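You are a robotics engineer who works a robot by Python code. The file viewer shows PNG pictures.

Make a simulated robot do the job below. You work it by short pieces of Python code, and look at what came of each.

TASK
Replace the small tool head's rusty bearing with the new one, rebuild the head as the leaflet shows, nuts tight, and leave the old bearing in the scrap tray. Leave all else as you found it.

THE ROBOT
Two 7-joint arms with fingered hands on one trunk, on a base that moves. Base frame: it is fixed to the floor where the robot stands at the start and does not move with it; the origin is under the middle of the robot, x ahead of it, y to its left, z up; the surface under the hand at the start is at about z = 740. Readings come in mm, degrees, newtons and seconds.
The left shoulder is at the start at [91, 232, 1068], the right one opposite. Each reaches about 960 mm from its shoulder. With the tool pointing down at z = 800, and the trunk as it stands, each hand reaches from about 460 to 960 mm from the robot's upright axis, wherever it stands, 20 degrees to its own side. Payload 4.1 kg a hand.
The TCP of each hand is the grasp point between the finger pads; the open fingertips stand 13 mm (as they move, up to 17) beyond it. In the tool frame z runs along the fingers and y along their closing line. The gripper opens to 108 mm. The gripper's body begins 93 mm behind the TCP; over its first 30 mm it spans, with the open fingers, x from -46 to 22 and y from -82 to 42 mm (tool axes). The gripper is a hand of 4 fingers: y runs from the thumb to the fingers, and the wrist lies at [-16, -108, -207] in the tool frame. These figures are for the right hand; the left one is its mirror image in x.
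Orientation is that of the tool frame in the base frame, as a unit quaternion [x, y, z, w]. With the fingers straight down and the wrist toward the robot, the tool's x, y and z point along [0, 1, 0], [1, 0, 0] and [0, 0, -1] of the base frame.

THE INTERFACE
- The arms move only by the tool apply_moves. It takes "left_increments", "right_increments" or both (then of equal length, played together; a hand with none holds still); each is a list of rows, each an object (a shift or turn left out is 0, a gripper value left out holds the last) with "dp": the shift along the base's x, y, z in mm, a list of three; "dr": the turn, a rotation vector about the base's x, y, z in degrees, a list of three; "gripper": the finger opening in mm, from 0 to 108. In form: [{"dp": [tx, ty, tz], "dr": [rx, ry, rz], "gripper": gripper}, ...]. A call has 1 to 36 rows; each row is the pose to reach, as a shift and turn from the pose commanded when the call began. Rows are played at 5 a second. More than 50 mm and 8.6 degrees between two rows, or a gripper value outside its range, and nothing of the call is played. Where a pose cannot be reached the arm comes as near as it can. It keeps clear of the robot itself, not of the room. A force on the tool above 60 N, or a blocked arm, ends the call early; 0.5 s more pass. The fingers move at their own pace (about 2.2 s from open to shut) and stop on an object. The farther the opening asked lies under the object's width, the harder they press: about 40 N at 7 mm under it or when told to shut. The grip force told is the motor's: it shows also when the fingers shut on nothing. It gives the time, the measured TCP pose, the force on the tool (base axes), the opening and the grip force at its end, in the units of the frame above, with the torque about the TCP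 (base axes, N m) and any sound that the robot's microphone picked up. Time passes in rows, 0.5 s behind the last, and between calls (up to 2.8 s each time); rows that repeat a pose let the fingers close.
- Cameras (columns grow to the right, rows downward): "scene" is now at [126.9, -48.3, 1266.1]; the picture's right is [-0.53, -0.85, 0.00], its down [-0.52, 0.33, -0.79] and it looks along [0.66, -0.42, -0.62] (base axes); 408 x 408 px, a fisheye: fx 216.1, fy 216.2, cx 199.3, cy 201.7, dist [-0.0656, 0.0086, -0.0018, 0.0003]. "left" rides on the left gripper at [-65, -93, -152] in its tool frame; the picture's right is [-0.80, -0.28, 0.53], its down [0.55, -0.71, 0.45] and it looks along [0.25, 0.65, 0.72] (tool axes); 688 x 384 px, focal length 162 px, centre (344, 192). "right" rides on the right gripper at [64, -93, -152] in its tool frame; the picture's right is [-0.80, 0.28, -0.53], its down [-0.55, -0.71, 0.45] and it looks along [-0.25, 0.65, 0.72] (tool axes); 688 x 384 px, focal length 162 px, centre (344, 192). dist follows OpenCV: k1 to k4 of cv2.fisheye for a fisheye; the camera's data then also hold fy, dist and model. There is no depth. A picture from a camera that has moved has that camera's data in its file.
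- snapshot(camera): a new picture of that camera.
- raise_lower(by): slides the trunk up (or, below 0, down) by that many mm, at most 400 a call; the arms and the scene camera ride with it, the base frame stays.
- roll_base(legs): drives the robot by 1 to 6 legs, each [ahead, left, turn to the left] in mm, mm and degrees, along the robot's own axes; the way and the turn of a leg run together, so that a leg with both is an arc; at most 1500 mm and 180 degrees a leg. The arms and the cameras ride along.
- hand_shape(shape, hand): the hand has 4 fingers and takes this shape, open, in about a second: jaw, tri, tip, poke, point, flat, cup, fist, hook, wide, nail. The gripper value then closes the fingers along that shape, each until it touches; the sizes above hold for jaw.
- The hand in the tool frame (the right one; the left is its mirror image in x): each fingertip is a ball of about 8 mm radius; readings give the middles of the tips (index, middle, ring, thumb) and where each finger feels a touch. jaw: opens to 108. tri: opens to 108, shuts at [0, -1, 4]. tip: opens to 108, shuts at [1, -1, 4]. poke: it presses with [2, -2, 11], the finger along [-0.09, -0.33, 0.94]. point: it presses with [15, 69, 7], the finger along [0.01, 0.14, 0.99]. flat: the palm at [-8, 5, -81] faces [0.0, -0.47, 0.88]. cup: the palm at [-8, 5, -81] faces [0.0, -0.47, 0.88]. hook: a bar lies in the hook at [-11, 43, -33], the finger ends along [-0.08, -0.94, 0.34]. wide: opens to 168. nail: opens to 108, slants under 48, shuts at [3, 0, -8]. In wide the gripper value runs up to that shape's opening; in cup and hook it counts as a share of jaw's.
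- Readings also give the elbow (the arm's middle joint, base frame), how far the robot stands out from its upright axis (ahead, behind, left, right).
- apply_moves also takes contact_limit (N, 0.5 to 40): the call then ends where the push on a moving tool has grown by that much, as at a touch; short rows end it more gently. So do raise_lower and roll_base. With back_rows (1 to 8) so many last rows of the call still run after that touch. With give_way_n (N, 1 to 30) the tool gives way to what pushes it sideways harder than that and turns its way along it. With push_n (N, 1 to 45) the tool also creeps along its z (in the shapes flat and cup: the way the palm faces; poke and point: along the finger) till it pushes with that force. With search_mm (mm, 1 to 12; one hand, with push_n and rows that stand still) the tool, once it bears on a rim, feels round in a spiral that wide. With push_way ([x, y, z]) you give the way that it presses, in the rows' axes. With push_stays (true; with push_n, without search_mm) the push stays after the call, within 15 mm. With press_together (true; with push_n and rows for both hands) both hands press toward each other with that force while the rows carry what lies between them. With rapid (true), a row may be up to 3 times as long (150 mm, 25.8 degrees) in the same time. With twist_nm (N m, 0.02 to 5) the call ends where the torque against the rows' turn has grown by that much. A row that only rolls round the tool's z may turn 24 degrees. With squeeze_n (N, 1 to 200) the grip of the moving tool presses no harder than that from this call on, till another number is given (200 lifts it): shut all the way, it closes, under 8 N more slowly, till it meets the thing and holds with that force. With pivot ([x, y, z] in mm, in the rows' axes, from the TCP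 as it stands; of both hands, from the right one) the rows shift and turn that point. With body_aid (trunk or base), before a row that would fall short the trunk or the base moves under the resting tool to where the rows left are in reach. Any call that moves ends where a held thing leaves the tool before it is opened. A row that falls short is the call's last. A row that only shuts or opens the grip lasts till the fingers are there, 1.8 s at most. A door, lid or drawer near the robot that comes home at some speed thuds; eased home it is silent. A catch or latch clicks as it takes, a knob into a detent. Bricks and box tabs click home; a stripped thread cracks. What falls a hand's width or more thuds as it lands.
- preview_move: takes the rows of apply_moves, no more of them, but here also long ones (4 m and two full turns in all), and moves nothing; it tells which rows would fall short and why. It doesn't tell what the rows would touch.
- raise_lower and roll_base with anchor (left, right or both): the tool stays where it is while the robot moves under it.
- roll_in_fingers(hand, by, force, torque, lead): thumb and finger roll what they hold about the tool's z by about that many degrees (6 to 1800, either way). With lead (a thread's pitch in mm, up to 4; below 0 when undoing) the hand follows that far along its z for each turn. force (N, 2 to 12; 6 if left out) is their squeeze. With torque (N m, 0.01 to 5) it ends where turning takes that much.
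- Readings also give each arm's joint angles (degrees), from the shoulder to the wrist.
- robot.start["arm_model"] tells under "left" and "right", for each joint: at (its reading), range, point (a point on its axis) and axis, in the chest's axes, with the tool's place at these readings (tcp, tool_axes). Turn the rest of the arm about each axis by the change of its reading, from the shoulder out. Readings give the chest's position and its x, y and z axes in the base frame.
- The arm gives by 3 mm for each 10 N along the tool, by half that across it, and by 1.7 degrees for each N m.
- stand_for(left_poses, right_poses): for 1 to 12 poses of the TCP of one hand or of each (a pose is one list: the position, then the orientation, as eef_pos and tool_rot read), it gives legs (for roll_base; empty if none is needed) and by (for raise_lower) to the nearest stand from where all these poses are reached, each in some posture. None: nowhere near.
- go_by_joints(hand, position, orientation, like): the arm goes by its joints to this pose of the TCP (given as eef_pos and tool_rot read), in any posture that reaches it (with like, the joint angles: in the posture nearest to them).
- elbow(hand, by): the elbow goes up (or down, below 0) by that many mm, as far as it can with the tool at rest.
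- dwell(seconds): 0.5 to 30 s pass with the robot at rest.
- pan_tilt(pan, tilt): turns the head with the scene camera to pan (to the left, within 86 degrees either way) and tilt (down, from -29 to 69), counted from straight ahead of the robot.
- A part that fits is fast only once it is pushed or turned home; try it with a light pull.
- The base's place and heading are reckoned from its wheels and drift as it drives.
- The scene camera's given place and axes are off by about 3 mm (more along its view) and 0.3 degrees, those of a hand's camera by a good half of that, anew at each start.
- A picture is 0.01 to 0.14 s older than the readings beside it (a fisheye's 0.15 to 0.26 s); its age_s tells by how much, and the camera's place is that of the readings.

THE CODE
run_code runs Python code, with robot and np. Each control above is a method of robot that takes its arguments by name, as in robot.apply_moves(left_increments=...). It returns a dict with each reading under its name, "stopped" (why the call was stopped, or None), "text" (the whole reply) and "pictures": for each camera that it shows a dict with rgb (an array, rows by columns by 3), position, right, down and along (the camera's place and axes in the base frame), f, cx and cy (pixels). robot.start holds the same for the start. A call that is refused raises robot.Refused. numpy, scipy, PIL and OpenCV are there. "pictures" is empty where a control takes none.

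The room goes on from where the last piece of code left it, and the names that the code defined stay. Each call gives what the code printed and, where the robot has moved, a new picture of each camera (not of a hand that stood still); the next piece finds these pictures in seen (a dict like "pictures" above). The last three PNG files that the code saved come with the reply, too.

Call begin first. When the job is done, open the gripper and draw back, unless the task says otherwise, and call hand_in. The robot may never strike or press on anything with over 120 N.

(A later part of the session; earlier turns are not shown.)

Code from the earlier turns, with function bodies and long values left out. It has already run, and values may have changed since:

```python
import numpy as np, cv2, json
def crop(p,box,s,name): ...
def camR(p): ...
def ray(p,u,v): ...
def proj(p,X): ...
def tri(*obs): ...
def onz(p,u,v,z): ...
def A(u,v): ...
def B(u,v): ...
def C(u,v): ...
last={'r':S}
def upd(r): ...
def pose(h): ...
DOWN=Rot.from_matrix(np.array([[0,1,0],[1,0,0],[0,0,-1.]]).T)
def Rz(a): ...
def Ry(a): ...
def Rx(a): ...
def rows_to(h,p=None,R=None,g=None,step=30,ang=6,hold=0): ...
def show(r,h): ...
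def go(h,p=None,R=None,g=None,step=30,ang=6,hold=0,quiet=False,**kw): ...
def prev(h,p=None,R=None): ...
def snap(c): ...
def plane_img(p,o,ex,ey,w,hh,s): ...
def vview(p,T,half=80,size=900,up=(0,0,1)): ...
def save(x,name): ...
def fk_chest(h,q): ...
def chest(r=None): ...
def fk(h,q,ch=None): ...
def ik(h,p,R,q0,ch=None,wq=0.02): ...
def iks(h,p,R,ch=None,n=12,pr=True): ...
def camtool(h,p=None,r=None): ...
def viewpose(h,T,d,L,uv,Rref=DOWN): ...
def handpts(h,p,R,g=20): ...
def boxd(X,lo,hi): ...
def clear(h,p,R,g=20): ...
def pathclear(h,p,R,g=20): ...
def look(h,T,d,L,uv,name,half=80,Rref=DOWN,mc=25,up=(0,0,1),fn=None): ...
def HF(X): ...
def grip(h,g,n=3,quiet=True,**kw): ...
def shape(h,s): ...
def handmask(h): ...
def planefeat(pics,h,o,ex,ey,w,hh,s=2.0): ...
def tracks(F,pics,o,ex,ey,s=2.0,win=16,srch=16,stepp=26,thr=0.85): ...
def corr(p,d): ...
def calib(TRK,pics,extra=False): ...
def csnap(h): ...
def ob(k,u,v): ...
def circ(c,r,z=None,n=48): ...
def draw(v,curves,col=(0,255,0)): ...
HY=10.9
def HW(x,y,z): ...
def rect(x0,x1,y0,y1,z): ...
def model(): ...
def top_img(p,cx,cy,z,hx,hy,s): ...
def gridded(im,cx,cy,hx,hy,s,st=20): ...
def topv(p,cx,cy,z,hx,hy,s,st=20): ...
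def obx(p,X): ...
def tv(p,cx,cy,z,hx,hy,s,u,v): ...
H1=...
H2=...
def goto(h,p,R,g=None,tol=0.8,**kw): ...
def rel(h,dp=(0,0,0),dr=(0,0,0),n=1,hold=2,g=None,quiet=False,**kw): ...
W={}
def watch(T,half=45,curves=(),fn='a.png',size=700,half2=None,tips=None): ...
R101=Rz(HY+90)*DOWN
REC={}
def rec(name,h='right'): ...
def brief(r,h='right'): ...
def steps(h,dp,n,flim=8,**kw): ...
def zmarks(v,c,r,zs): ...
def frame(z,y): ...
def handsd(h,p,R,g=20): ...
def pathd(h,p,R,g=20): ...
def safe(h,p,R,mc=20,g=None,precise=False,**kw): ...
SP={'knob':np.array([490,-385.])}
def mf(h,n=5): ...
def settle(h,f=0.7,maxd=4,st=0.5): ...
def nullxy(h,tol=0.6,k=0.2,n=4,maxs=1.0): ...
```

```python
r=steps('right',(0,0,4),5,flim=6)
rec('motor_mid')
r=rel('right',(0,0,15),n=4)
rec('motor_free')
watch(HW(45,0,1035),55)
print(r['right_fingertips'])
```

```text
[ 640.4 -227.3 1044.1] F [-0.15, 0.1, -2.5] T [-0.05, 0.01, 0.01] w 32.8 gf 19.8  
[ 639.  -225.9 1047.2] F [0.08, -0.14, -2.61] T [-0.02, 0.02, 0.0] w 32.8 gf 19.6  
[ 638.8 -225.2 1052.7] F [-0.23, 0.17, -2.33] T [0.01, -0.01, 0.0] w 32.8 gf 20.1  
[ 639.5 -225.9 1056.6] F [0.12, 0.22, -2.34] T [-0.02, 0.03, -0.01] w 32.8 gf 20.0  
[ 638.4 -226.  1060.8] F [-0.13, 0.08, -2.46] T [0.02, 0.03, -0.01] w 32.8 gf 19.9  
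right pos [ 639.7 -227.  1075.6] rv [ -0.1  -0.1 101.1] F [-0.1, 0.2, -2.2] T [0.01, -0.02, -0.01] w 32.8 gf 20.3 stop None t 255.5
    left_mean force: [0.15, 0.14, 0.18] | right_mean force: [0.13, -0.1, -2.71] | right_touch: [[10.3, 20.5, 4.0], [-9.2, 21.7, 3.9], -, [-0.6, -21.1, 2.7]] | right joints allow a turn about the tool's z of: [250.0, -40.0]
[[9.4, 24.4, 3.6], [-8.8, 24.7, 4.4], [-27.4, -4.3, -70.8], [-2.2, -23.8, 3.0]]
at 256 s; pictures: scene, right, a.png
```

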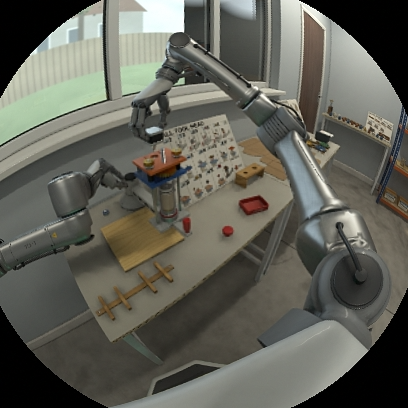

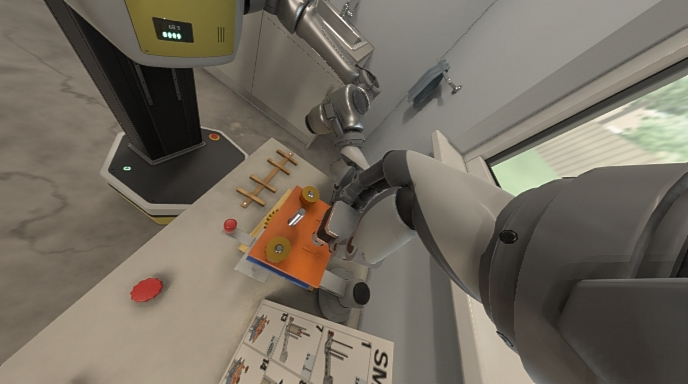

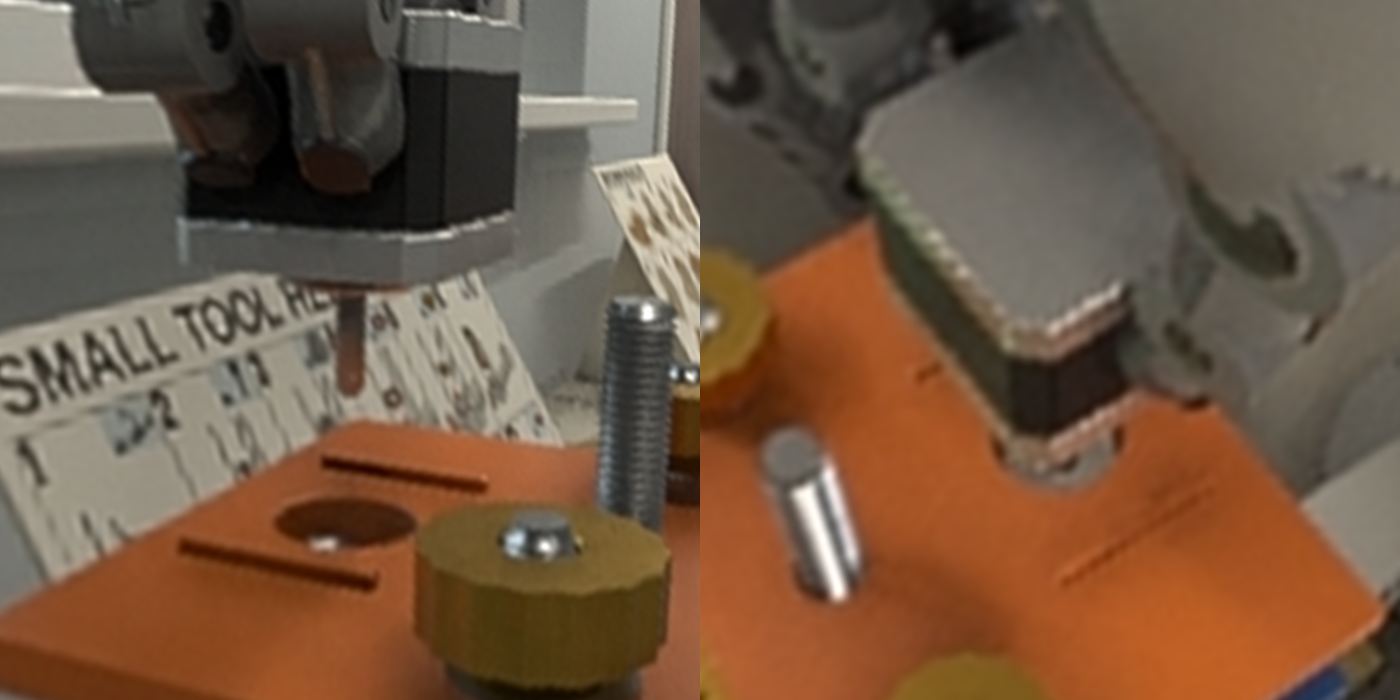

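```python
r=rel('right',(0,0,45),n=3)
go('right',[600,-400,1120],Rz(70)*DOWN,step=20,ang=4)
RM=Rz(-15)*DOWN
safe('right',[620,-600,1000],Rz(10)*DOWN,step=20,ang=4)
safe('right',[709,-713.4,900],RM,step=20,ang=4)
print(last['r']['right_joint angles'])
safe('right',[708.5,-713.4,850],RM,precise=True,step=15)
def ownview(T,half=45,curves=(),h='right',size=800):
    W[h]=csnap(h); v=vview(W[h],T,half,size); W[h+'v']=v; return draw(v,curves)
save(ownview([709,-713,812],50,[circ(H2[0],12),circ(H1[0],9)]),'a.png')
```

```text
right pos [ 639.4 -226.1 1120.1] rv [ -0.1  -0.1 101.3] F [-1.1, -0.2, -3.1] T [-0.01, 0.0, -0.02] w 32.8 gf 19.9 stop None t 257.0
    left_mean force: [0.13, 0.13, -0.17] | right_mean force: [0.04, -0.02, -2.65] | right_touch: [[10.0, 20.9, 4.5], [-8.7, 22.0, 4.4], -, [-0.5, -21.2, 2.6]] | right joints allow a turn about the tool's z of: [230.0, -20.0]
right pos [ 600.2 -400.3 1121.9] rv [-0.1 -0.1 70.1] F [0.4, -1.0, -2.7] T [0.0, 0.0, -0.01] w 33.4 gf 20.0 stop None t 259.3
    right_touch: [[9.8, 21.6, 4.2], [-9.2, 21.2, 3.6], -, [-0.8, -21.1, 3.4]] | right joints allow a turn about the tool's z of: [220.0, -30.0]
right pos [ 619.7 -598.7  997.4] rv [-0.2  0.  10. ] F [0.2, -0.1, -2.7] T [-0.01, 0.01, 0.0] w 33.4 gf 19.6 stop None t 263.2
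    right_touch: [[9.8, 20.6, 3.3], [-8.6, 22.2, 4.9], -, [-1.2, -21.2, 3.2]] | right joints allow a turn about the tool's z of: [170.0, -70.0]
right pos [ 708.9 -713.1  901.4] rv [  0.    0.3 -15. ] F [0.3, -0.5, -2.6] T [0.0, 0.01, -0.03] w 33.0 gf 19.8 stop None t 266.5
    right_touch: [[10.2, 21.1, 4.5], [-8.6, 21.6, 4.8], -, [-0.7, -21.0, 3.6]] | right joints allow a turn about the tool's z of: [80.0, -20.0]
[62.1, 78.6, -52.6, 59.0, 83.4, -59.1, 10.5]
right pos [ 709.8 -714.4  849.1] rv [ -0.1  -0.1 -15.1] F [-0.5, -0.6, -3.3] T [0.02, 0.0, 0.0] w 33.0 gf 19.8 stop None t 270.6
    left_mean force: [0.24, -0.17, 0.23] | right_mean force: [0.05, -0.16, -2.26] | right_touch: [[9.9, 20.5, 3.0], [-10.2, 21.2, 4.4], -, [-0.8, -21.2, 2.4]] | right joints allow a turn about the tool's z of: [80.0, -20.0]
at 271 s; pictures: scene, right, a.png
```

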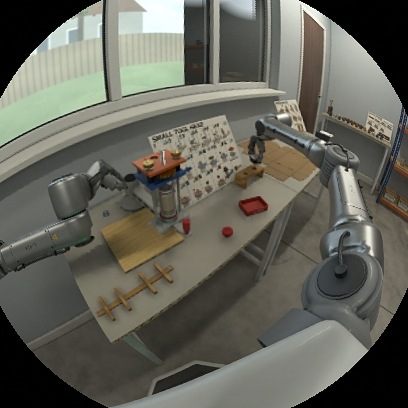

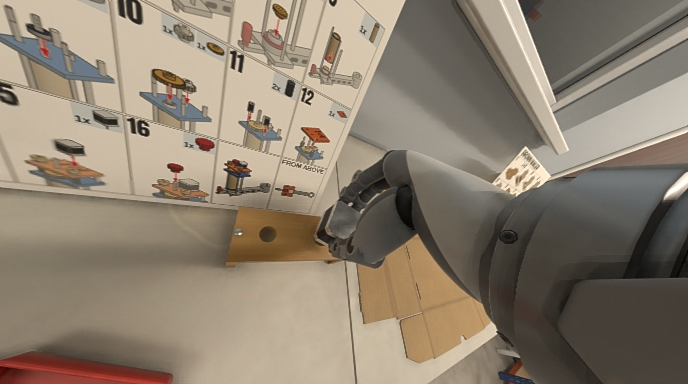

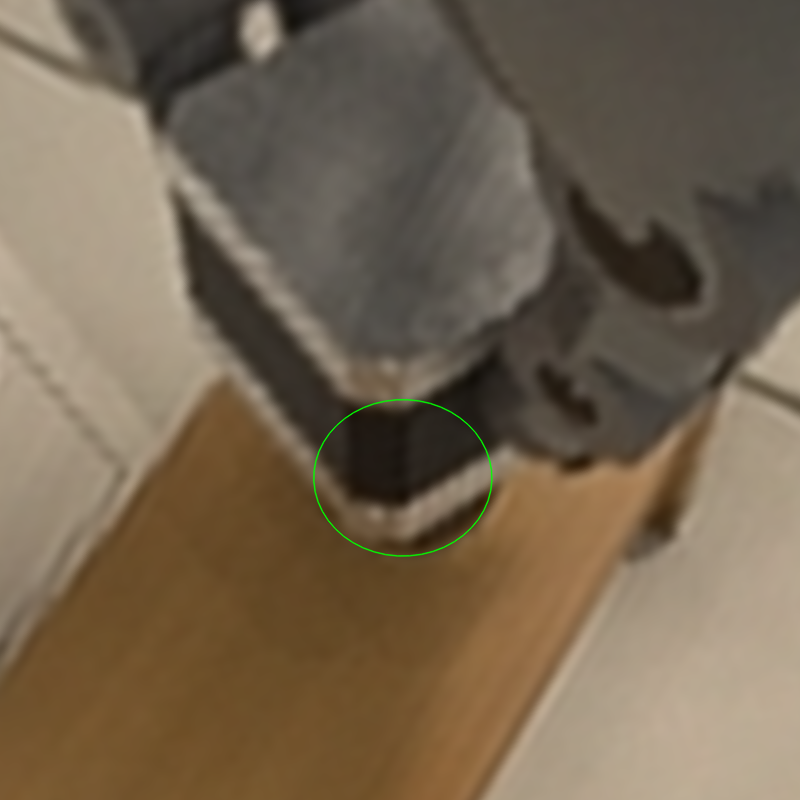

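```python
r=rel('right',(-0.9,0.9,-24),n=6,contact_limit=3)
if not r['stopped']: r=rel('right',(0,0,-11),n=11,contact_limit=2.5)
settle('right',f=0.3,maxd=3)
```

```text
right pos [ 708.  -714.5  825.2] rv [ -0.1  -0.1 -15.1] F [-0.4, -0.3, -2.9] T [0.01, 0.0, 0.02] w 33.0 gf 19.8 stop None t 272.7
    left_mean force: [0.01, -0.13, -0.28] | right_mean force: [0.33, -0.22, -2.67] | right_touch: [[9.4, 20.3, 4.4], [-9.3, 22.3, 4.3], -, [-0.9, -19.9, 3.4]] | right joints allow a turn about the tool's z of: [80.0, -20.0]
right pos [ 708.9 -714.6  820.8] rv [ -0.1  -0.2 -15. ] F [-0.1, -0.1, -0.8] T [-0.02, -0.07, 0.02] w 32.4 gf 20.0 stop stopped in row 8 (right hand): the force on the tool changed by as much as was asked; the commanded pose now lies on the row's line, as far along as the tool got t 274.9
    right_touch: [[10.7, 21.2, 4.4], [-8.9, 22.2, 3.8], -, [-0.4, -19.5, 2.3]] | right joints allow a turn about the tool's z of: [80.0, -20.0] | stopped in row 8 (right hand): the force on the tool changed by as much as was asked; the commanded pose now lies on the row's line, as far along as the tool got
  settle [ 708.7 -714.7  820.8] [ 0.6  0.4 -0.6]
  settle [ 708.9 -714.2  820.9] [-0.2 -0.7 -0.5]
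  settle [ 708.7 -714.3  820.6] [0.4 0.4 1.2]
at 281 s; pictures: scene, right
```

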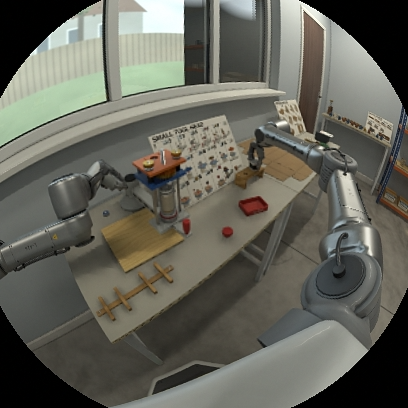

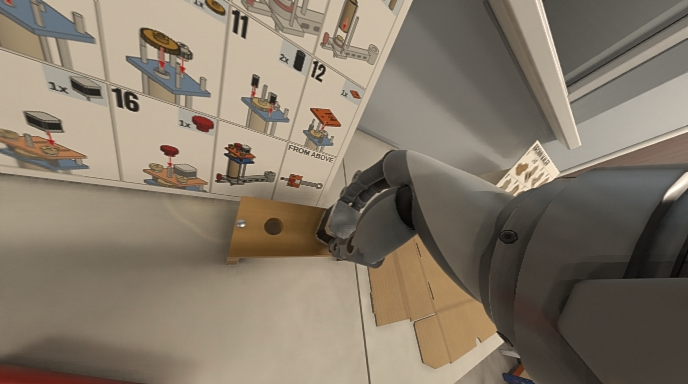

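```python
r=upd(robot.apply_moves(right_increments=[{'dp':[0,0,0]}]*5,push_n=4,search_mm=3)); show(r,'right')
print(mf('right'),pose('right')[0])
save(ownview([709,-713,805],45,[rect(0,0,0,0,0)[:0].reshape(0,3) if 0 else circ(H2[0],12)]),'a.png')
```

```text
right pos [ 709.4 -715.3  820.1] rv [ -0.1  -0.2 -15. ] F [0.1, 1.0, 1.2] T [-0.02, -0.04, 0.02] w 33.5 gf 19.8 stop None t 297.5
    left_mean force: [-0.03, -0.02, 0.0] | right_mean force: [0.51, 0.53, -0.09] | right_touch: [[10.0, 21.0, 4.1], [-9.0, 21.3, 3.9], -, [-2.0, -21.1, 3.4]] | right joints allow a turn about the tool's z of: [80.0, -20.0] | the right tool went since the first touch: [2.1, -0.6, 0.0]
[1.3 0.5 1.6] [ 709.2 -715.3  820. ]
at 299 s; pictures: scene, a.png
```

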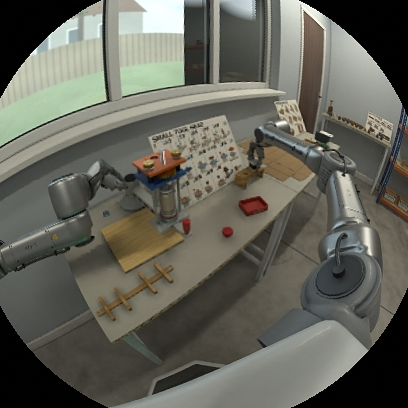

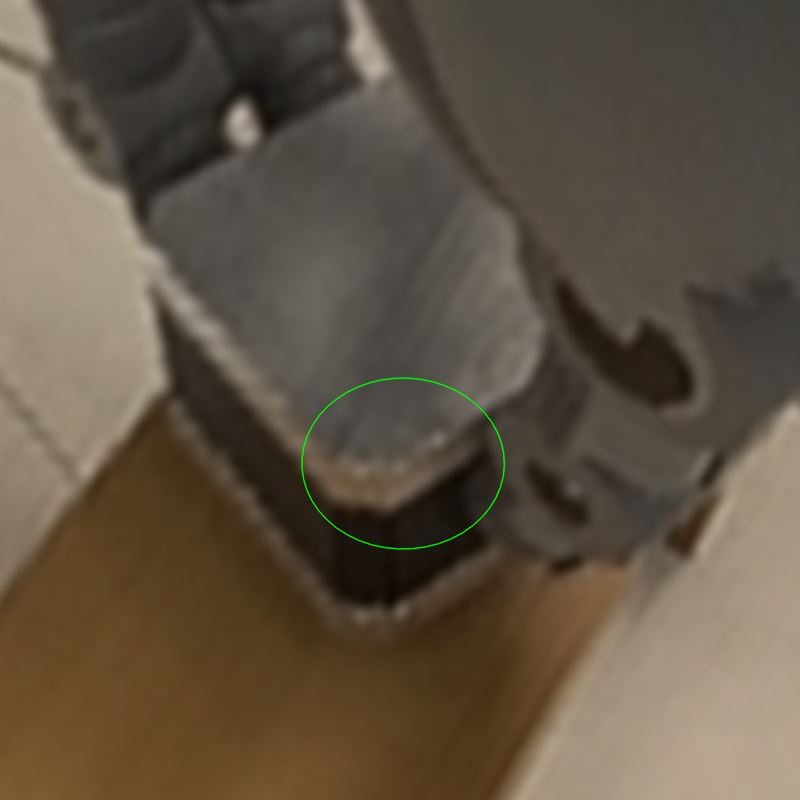

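```python
nullxy('right')
rec('motor_stand')
r=grip('right',60,n=5,quiet=False)
r=rel('right',(0,0,40),n=5,contact_limit=4)
r=rel('right',(-20,-30,30),n=3)
def inhand(rc,T=(0,0,10),half=40,size=600):
    v=vview(rc['own'],rc['p']+rc['R'].apply(T),half,size,up=rc['R'].apply([0,0,-1])); return v
save(np.hstack([inhand(REC[k])['rgb'] for k in ('motor_seat','motor_free','motor_stand')]),'a.png')
p=csnap('right'); MS=p
save(np.hstack([topv(p,709,-713,830,45,45,7,10),vview(p,[709,-713,805],45,630)['rgb']]),'b.png')
```

```text
null [ 709.2 -715.3  820. ] [1.2 0.6 2. ]
  null [ 709.1 -715.4  819.9] [1.  0.  1.8]
  null [ 709.2 -715.   819.9] [ 0.1 -1.6  2.1]
  null [ 709.2 -715.1  819.9] [0.8 0.1 1.9]
right pos [ 709.1 -715.6  820.2] rv [ -0.1  -0.1 -15.1] F [0.0, -0.2, 0.6] T [0.01, 0.04, 0.0] w 59.9 gf 0.0 stop None t 312.8
    left_mean force: [-0.23, -0.04, 0.06] | right_mean force: [0.11, 0.3, -0.05] | right joints allow a turn about the tool's z of: [80.0, -20.0]
right pos [ 710.2 -715.1  857.2] rv [ -0.1  -0.1 -15.1] F [0.8, 0.2, 0.9] T [-0.03, 0.0, 0.02] w 59.9 gf 0.1 stop None t 315.4
    left_mean force: [-0.13, -0.25, 0.02] | right_mean force: [0.0, 0.29, 0.04] | right joints allow a turn about the tool's z of: [80.0, -20.0]
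right pos [ 689.3 -745.2  887.5] rv [  0.1  -0.1 -15. ] F [0.0, -0.1, 0.7] T [0.01, 0.0, 0.02] w 59.9 gf 0.0 stop None t 316.5
    left_mean force: [0.13, 0.73, -0.11] | right_mean force: [-0.14, -0.11, 0.11] | right joints allow a turn about the tool's z of: [80.0, -20.0]
at 317 s; pictures: scene, right, a.png, b.png
```

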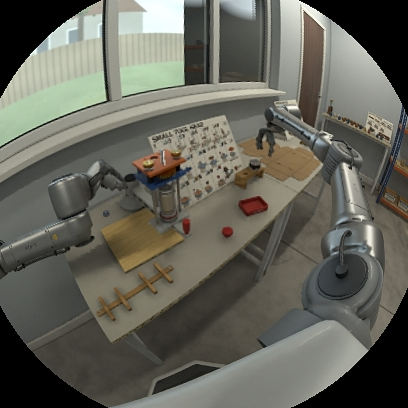

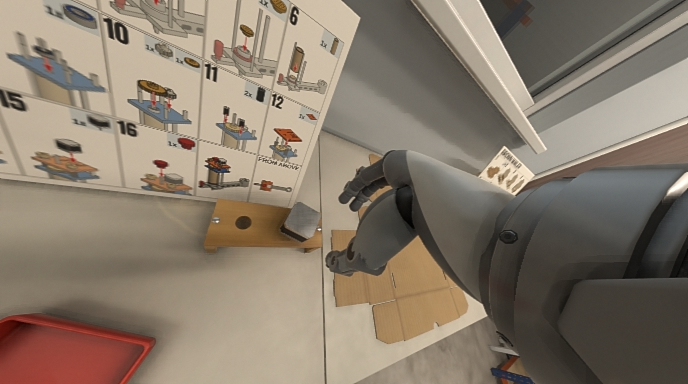

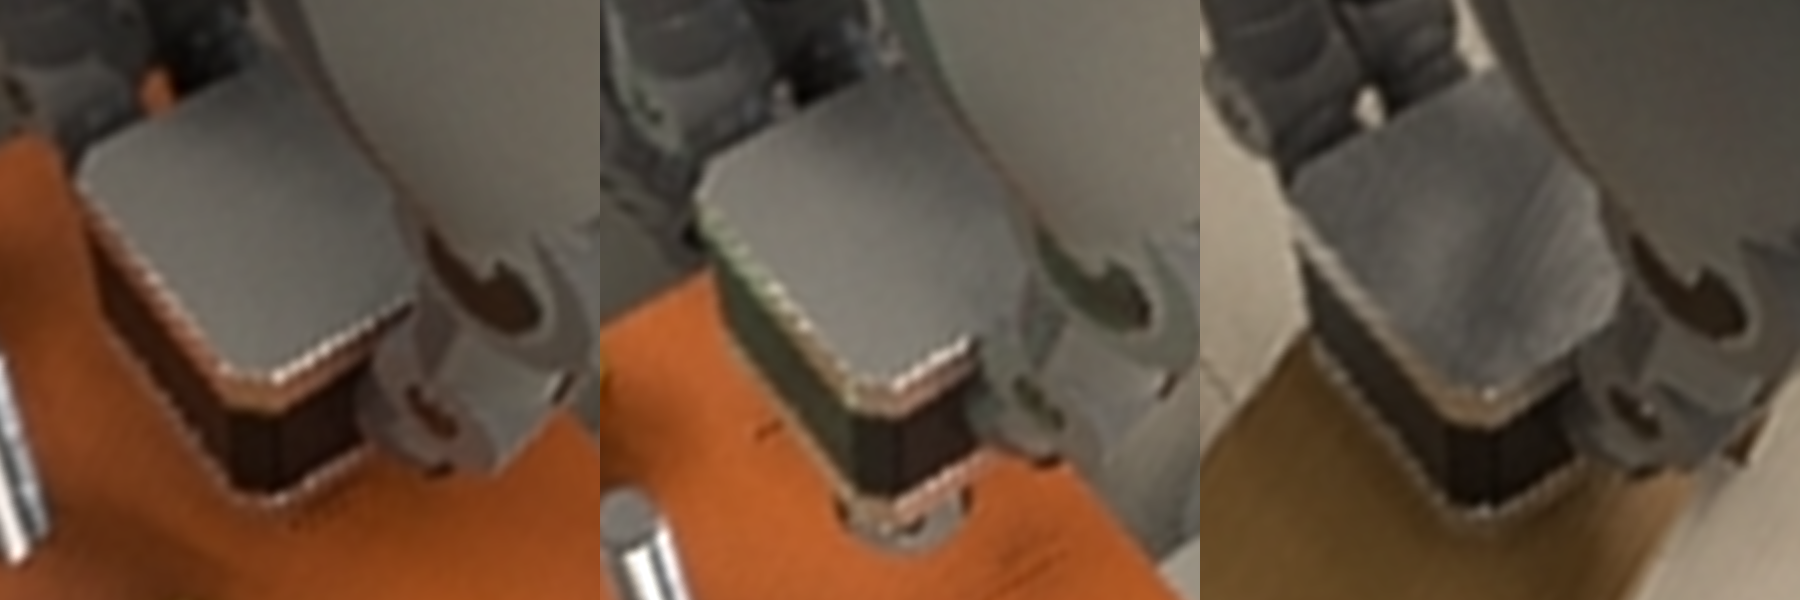

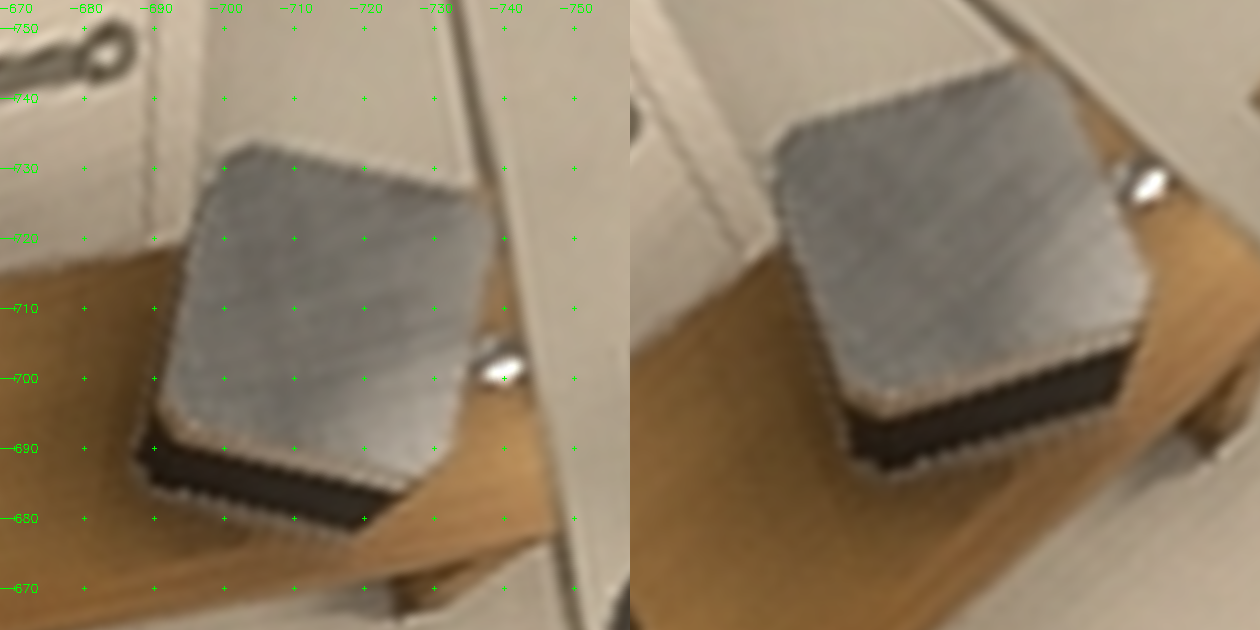

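```python
safe('right',[620,-600,1000],Rz(10)*DOWN)
shape('right','tip'); grip('right',44)
R11=Rz(HY+10)*DOWN
safe('right',[610,-400,1110],R11)
NR=HW(0,-43,1020.6); NL=HW(0,43,1020.6)
safe('right',NR+[0,0,70],R11,precise=True,mc=10)
print(last['r']['right_joint angles'])
watch(NR+[0,0,10],45,curves=[circ(NR+[0,0,5],14),circ(NL+[0,0,5],14),rect(-24,72,-58,58,1005.6)])
```

```text
right pos [ 618.8 -600.7  999.5] rv [0.1 0.1 9.7] F [0.4, 0.0, -0.1] T [-0.01, -0.04, 0.02] w 59.9 gf 0.1 stop None t 318.5
    right joints allow a turn about the tool's z of: [170.0, -70.0]
right pos [ 613.3 -400.2 1112.4] rv [ 0.1 -0.1 21. ] F [0.2, 0.3, 0.1] T [-0.02, 0.0, -0.02] w 44.5 gf 0.1 stop None t 323.9
    right joints allow a turn about the tool's z of: [170.0, -80.0]
right pos [ 603.8 -276.2 1089.3] rv [-0.4  0.2 21. ] F [-0.7, 0.0, 0.3] T [0.01, -0.02, -0.01] w 44.5 gf 0.1 stop None t 327.0
    left_mean force: [0.3, 0.18, -0.08] | right_mean force: [-0.24, -0.04, -0.05] | right joints allow a turn about the tool's z of: [170.0, -120.0]
[79.7, 78.9, -42.5, 117.5, 90.2, -82.9, 39.0]
at 327 s; pictures: scene, right, a.png
```

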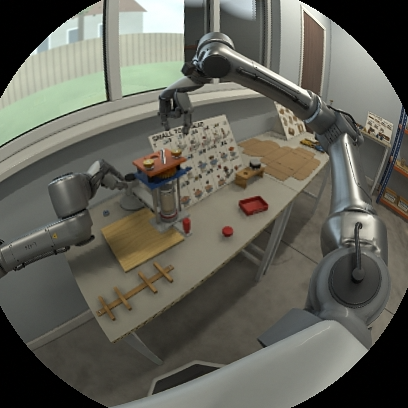

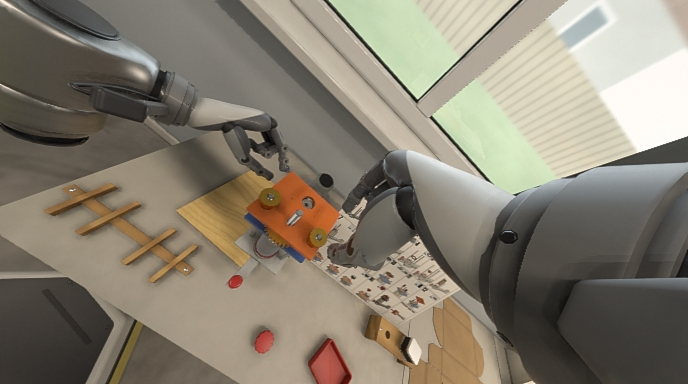

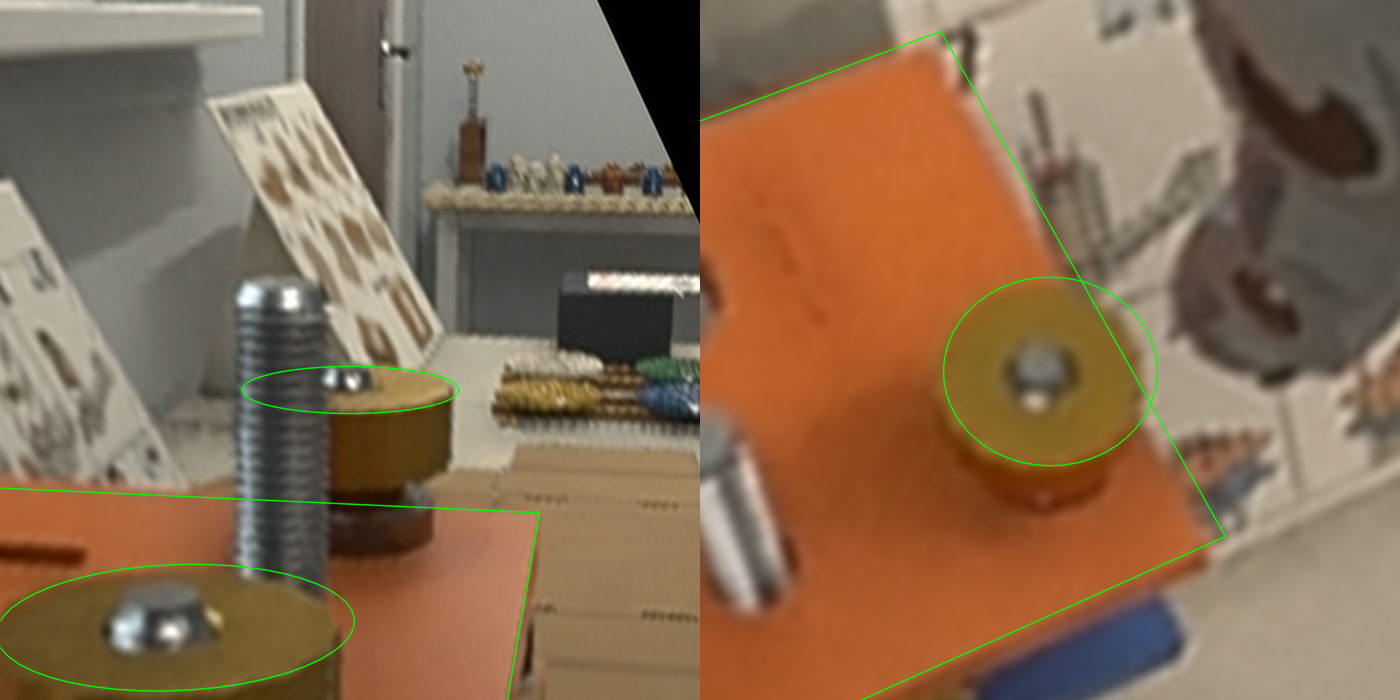

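```python
NR=NR+[0.3,0.8,0]
r=go('right',NR+[0,0,4.2],R11,step=10,hold=3,contact_limit=4)
watch(NR,40,curves=[circ(NR+[0,0,5],14)],tips='right')
print(r['right_fingertips'])
```

```text
right pos [ 603.1 -274.2 1025.4] rv [ 0.1 -0.1 20.7] F [0.6, 0.5, -0.4] T [0.02, -0.01, -0.02] w 44.5 gf 0.0 stop None t 330.4
    left_mean force: [-0.16, -0.23, 0.0] | right_mean force: [-0.46, -0.47, -0.02] | right joints allow a turn about the tool's z of: [170.0, -190.0]
[[0.1, 30.7, 4.3], [-10.1, -3.9, -50.8], [-26.7, -7.9, -59.2], [-2.7, -30.1, 3.4]]
at 330 s; pictures: scene, right, a.png
```

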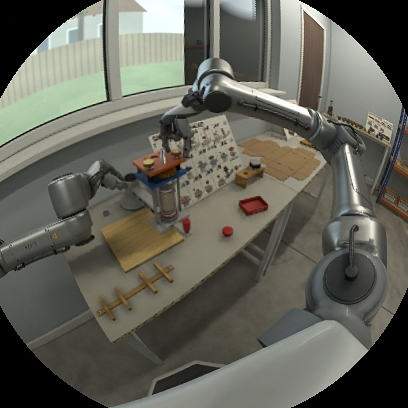

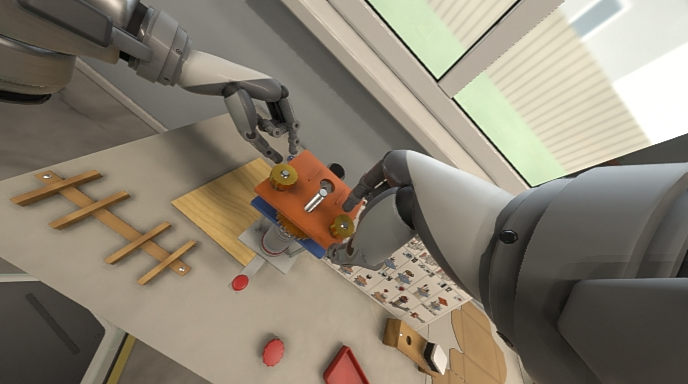

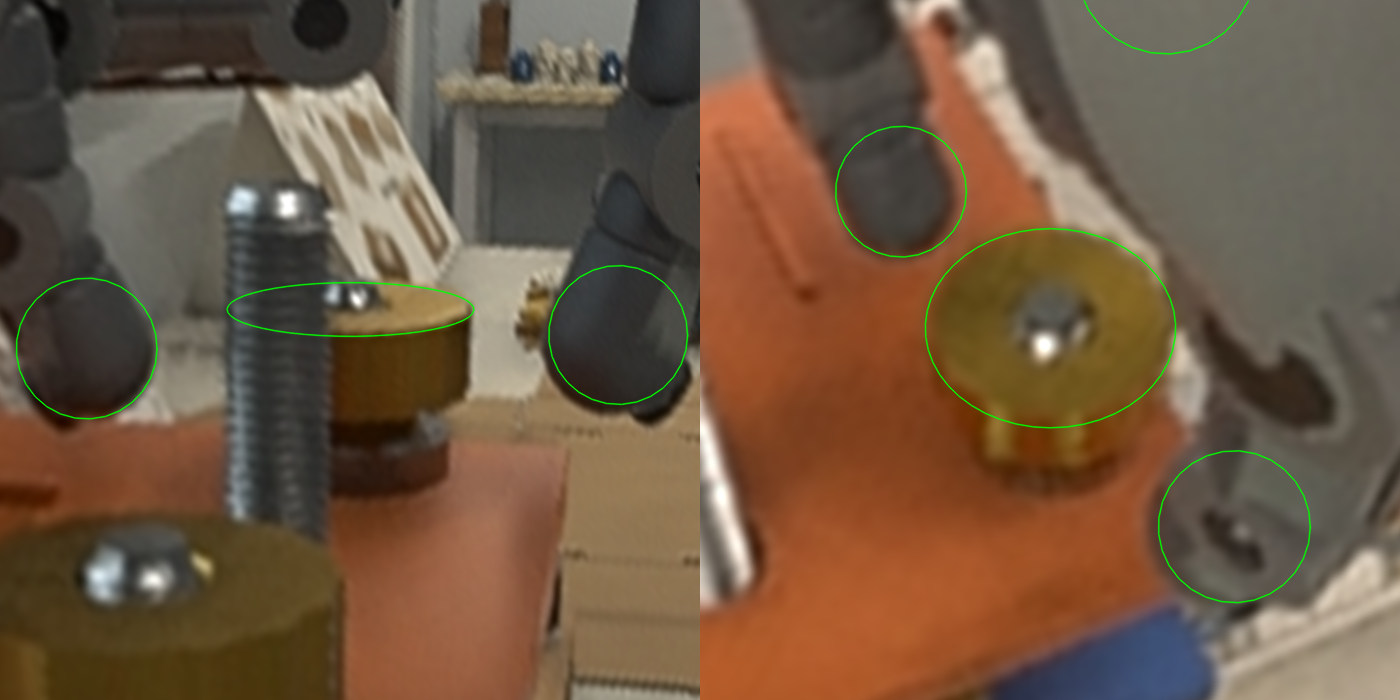

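```python
r=rel('right',(0.8,-0.4,-0.8),quiet=True)
r=grip('right',0,n=6,quiet=False,squeeze_n=25)
nullxy('right')
rec('nutR_seat')
for i in range(8):
    r=rel('right',dr=(0,0,3),hold=3,quiet=True); brief(r)
    if abs(r['right_wrist_torque'][2])>0.5: break
watch(NR,40,curves=[circ(NR+[0,0,5],14)])
```

```text
right pos [ 603.9 -274.8 1024.3] rv [ 0.2 -0.2 20.6] F [-0.6, -1.9, 0.0] T [0.0, -0.04, -0.07] w 22.3 gf 25.2 stop None t 333.9
    left_mean force: [-0.03, -0.11, 0.07] | right_mean force: [-0.33, -0.4, 0.16] | right_touch: [[1.2, 13.9, 3.6], -, -, [-0.1, -13.1, 2.8]] | right joints allow a turn about the tool's z of: [170.0, -190.0]
  null [ 603.9 -274.7 1024.3] [-1.1 -1.5  0.1]
  null [ 604.  -276.1 1023.8] [-1.3 -1.6  0.1]
  null [ 603.7 -276.1 1023.7] [ 1.3 -1.   0.4]
  null [ 604.  -276.6 1024. ] [-0.7  0.7  0.1]
[ 603.7 -275.4 1024.2] F [0.7, -0.01, 0.11] T [-0.01, -0.02, -0.1] w 22.9 gf 25.1  
[ 603.7 -275.1 1024.2] F [1.04, -1.04, 0.0] T [-0.03, -0.03, -0.1] w 22.7 gf 25.0  
[ 603.9 -275.5 1024.3] F [-1.36, -0.13, -0.09] T [-0.01, -0.02, -0.08] w 22.7 gf 24.7  
[ 603.8 -274.9 1025.1] F [-1.15, -0.8, 0.1] T [0.0, -0.01, 0.04] w 21.7 gf 25.2  
[ 603.8 -275.1 1025.2] F [-3.08, 1.33, 0.11] T [0.01, -0.01, -0.08] w 21.7 gf 25.3  
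[ 603.8 -275.  1025. ] F [-3.37, 0.22, 0.06] T [0.04, -0.02, -0.1] w 21.7 gf 25.4  
[ 603.8 -275.2 1025. ] F [-3.05, 2.29, -0.16] T [0.0, 0.02, -0.1] w 21.2 gf 25.4  
[ 603.7 -275.3 1025.1] F [-1.94, 2.39, 0.24] T [-0.01, 0.01, -0.05] w 21.1 gf 25.3
at 353 s; pictures: scene, right, a.png
```

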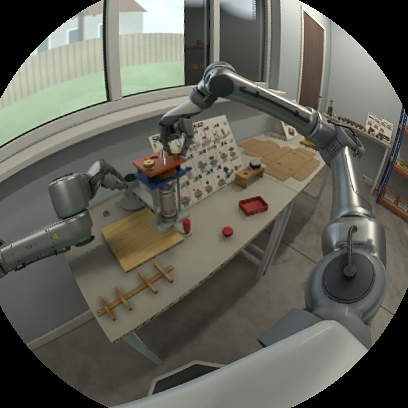

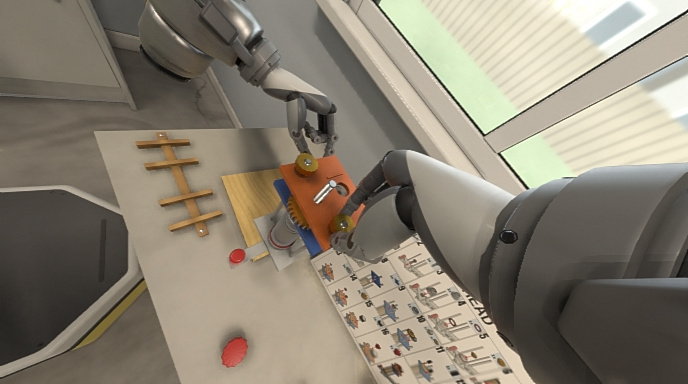

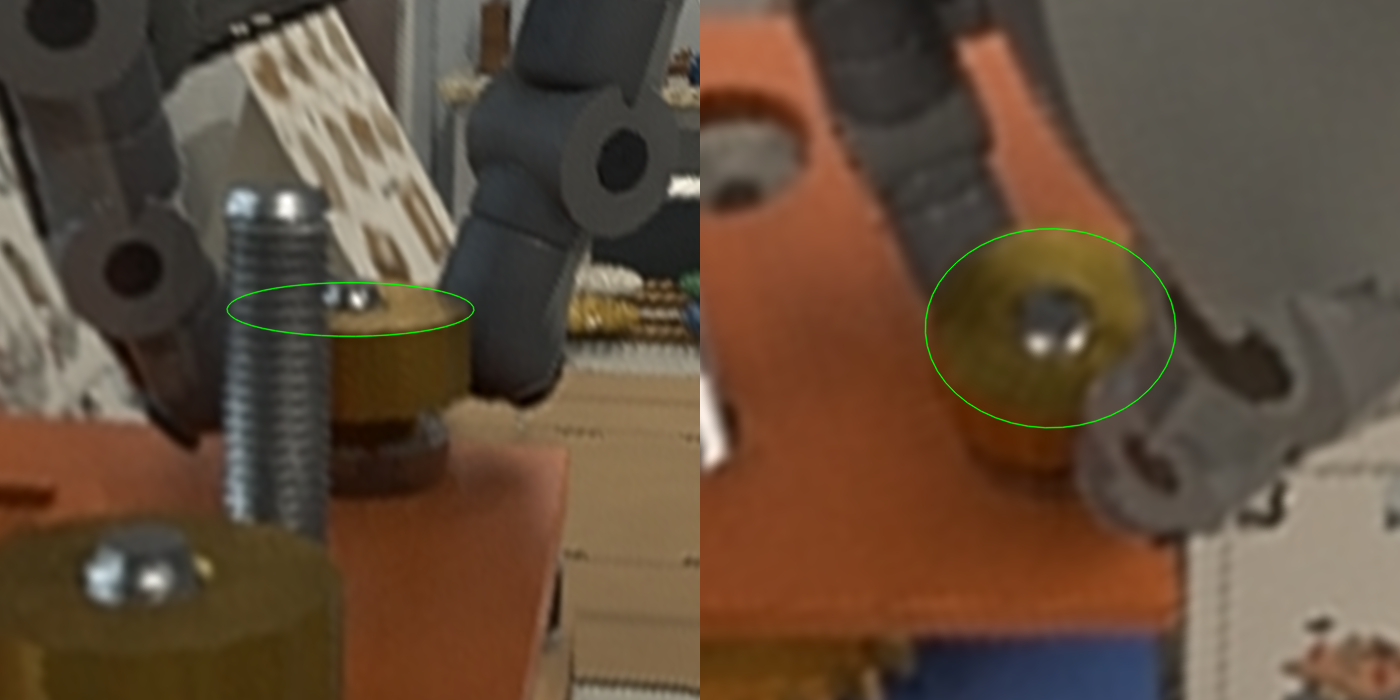

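```python
nullxy('right')
for i in range(6):
    r=rel('right',dr=(0,0,8),n=2,hold=3,quiet=True); brief(r)
    if abs(r['right_wrist_torque'][2])>0.5: break
    F=np.array(r['right_mean force'])
    if np.hypot(*F[:2])>2: nullxy('right',n=2,tol=1)
print(r['right_fingertips'])
watch(NR,30,curves=[circ(NR+[0,0,5],14)])
```

```text
null [ 603.7 -275.3 1025.1] [-1.8  2.5 -0.2]
  null [ 603.7 -275.4 1025. ] [-2.   2.5 -0.1]
  null [ 603.7 -274.7 1024.9] [ 0.2 -0.6  0.1]
[ 603.  -273.3 1024.5] F [0.22, -2.27, 0.92] T [-0.04, 0.04, -0.08] w 21.6 gf 25.0  
  null [ 603.  -273.1 1024.4] [-0.4 -2.5  0.7]
  null [ 603.2 -273.9 1023.5] [-0.4  0.7  0.4]
[ 602.8 -274.1 1023.4] F [2.37, 0.4, 0.8] T [0.02, -0.02, -0.06] w 23.1 gf 24.9  
  null [ 602.8 -274.1 1023.4] [2.6 0.2 0.9]
  null [ 603.5 -275.  1023.4] [1.3 0.6 0.8]
[ 603.1 -274.6 1023.5] F [0.5, 0.39, 0.46] T [-0.01, -0.01, -0.09] w 22.3 gf 25.0  
[ 603.  -274.5 1023.5] F [0.62, -0.76, 0.76] T [0.02, -0.01, -0.07] w 22.4 gf 25.2  
[ 603.2 -274.5 1023.6] F [-1.07, -1.2, 0.24] T [0.0, -0.02, -0.05] w 22.3 gf 24.9  
[ 603.3 -274.9 1023.6] F [-1.38, 0.83, 0.08] T [-0.02, 0.02, -0.07] w 22.8 gf 24.7  
[[0.4, 18.1, 4.4], [-8.2, -2.2, -63.3], [-26.7, -4.3, -71.1], [-0.6, -19.3, 2.8]]
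at 378 s; pictures: scene, right, a.png
```

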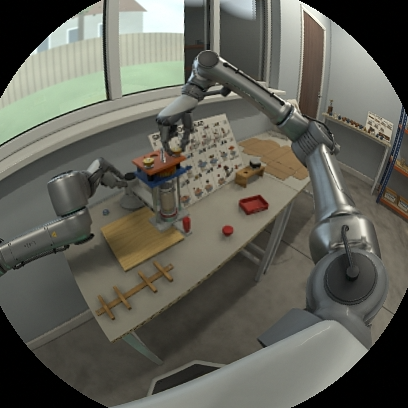

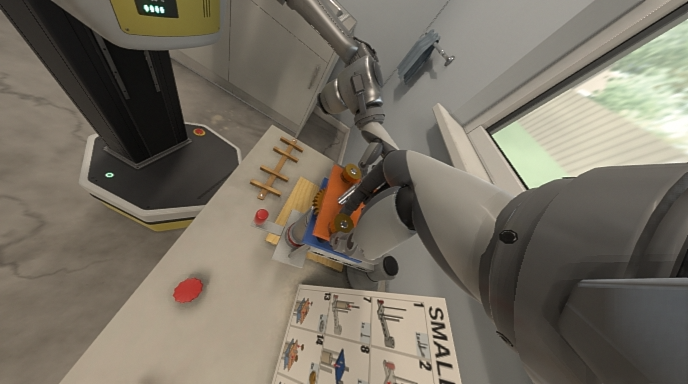

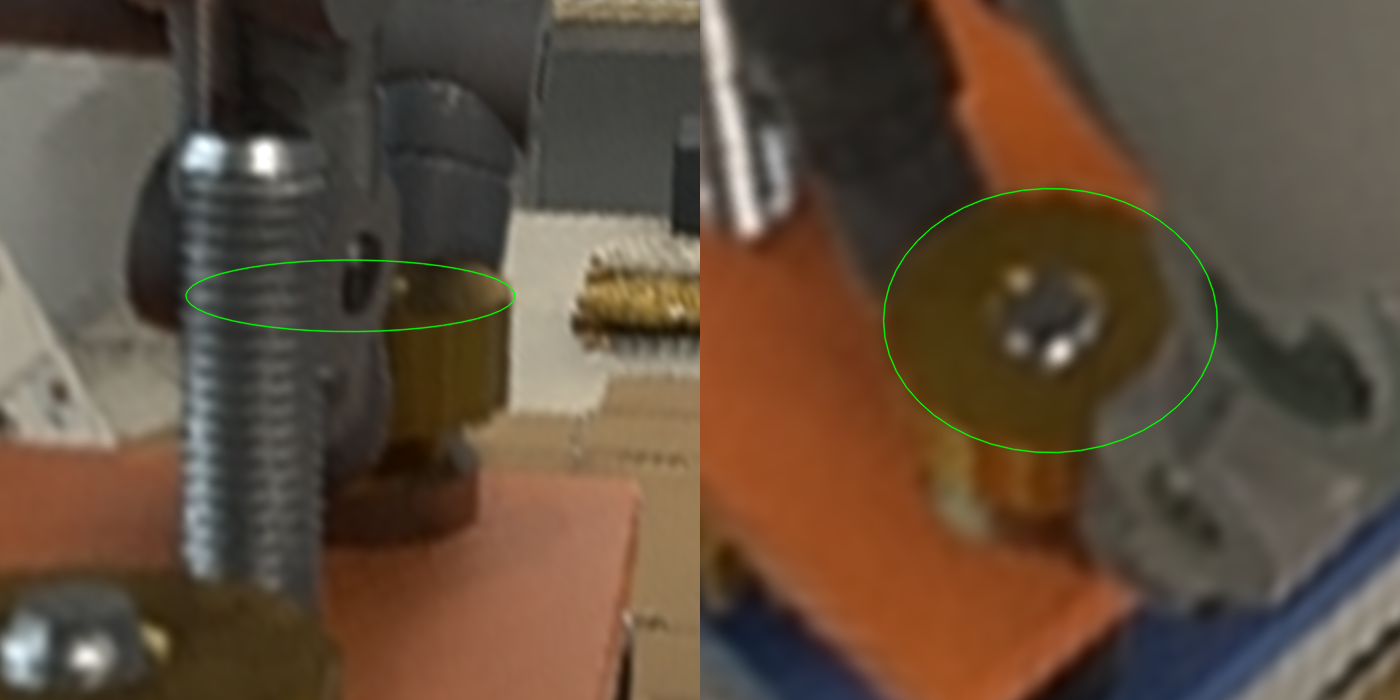

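```python
for i in range(6):
    r=rel('right',dr=(0,0,9),n=2,hold=3,quiet=True); brief(r)
    F=np.array(r['right_mean force'])
    if np.hypot(*F[:2])>2: nullxy('right',n=2,tol=1)
show(r,'right')
r=grip('right',36,n=4,quiet=False)
r=rel('right',(0,0,50),n=5,contact_limit=4)
watch(NR,30,curves=[circ(NR+[0,0,5],14)])
```

```text
[ 603.5 -274.8 1023.6] F [-1.78, -0.72, 0.0] T [0.01, 0.0, -0.08] w 22.2 gf 25.6  
[ 603.6 -274.8 1023.6] F [-2.47, -0.56, 0.58] T [0.0, -0.01, -0.04] w 22.2 gf 24.6  
  null [ 603.6 -274.8 1023.6] [-2.9 -0.8  0.1]
  null [ 603.3 -274.9 1023.6] [ 0.5 -0.3  0.6]
[ 603.2 -275.  1023.7] F [2.04, 0.07, -0.32] T [0.0, 0.05, -0.06] w 22.0 gf 24.6  
  null [ 603.2 -275.  1023.7] [1.6 0.4 0.1]
  null [ 603.5 -275.2 1023.7] [-0.6  1.1  0.4]
[ 603.8 -275.1 1023.7] F [-1.08, -0.22, 0.33] T [-0.01, 0.03, -0.05] w 22.1 gf 24.7  
[ 603.5 -274.4 1023.5] F [0.02, -2.26, 2.22] T [-0.01, 0.03, -0.06] w 22.1 gf 24.4  
  null [ 603.6 -274.7 1023.7] [-0.8 -0.9  1.8]
  null [ 603.4 -275.1 1023.7] [-1.5 -0.1  0.8]
[ 603.  -275.2 1023.6] F [0.04, -0.24, 0.64] T [0.01, 0.0, -0.01] w 22.3 gf 25.0  
right pos [ 603.  -275.2 1023.6] rv [  0.1  -0.1 146.4] F [0.1, 0.1, 0.4] T [0.01, 0.0, -0.01] w 22.3 gf 25.0 stop None t 401.8
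    left_mean force: [-0.05, 0.05, -0.19] | right_mean force: [0.04, -0.24, 0.64] | right_touch: [[0.5, 12.5, 3.8], -, -, [-1.7, -13.8, 3.7]] | right joints allow a turn about the tool's z of: [290.0, -70.0]
right pos [ 603.1 -275.2 1023.5] rv [  0.1  -0.1 146.4] F [0.6, 0.4, -0.7] T [-0.01, -0.01, 0.03] w 36.5 gf 0.1 stop None t 403.7
    left_mean force: [0.01, -0.24, -0.02] | right_mean force: [-0.01, -0.12, 0.21] | right joints allow a turn about the tool's z of: [290.0, -70.0]
right pos [ 602.9 -273.9 1073.2] rv [  0.2  -0.2 146.4] F [0.4, 0.0, -0.2] T [0.02, 0.04, -0.02] w 36.5 gf 0.1 stop None t 406.3
    left_mean force: [0.03, 0.5, 0.03] | right_mean force: [-0.32, -0.09, 0.11] | right joints allow a turn about the tool's z of: [300.0, 0.0]
at 406 s; pictures: scene, right, a.png
```

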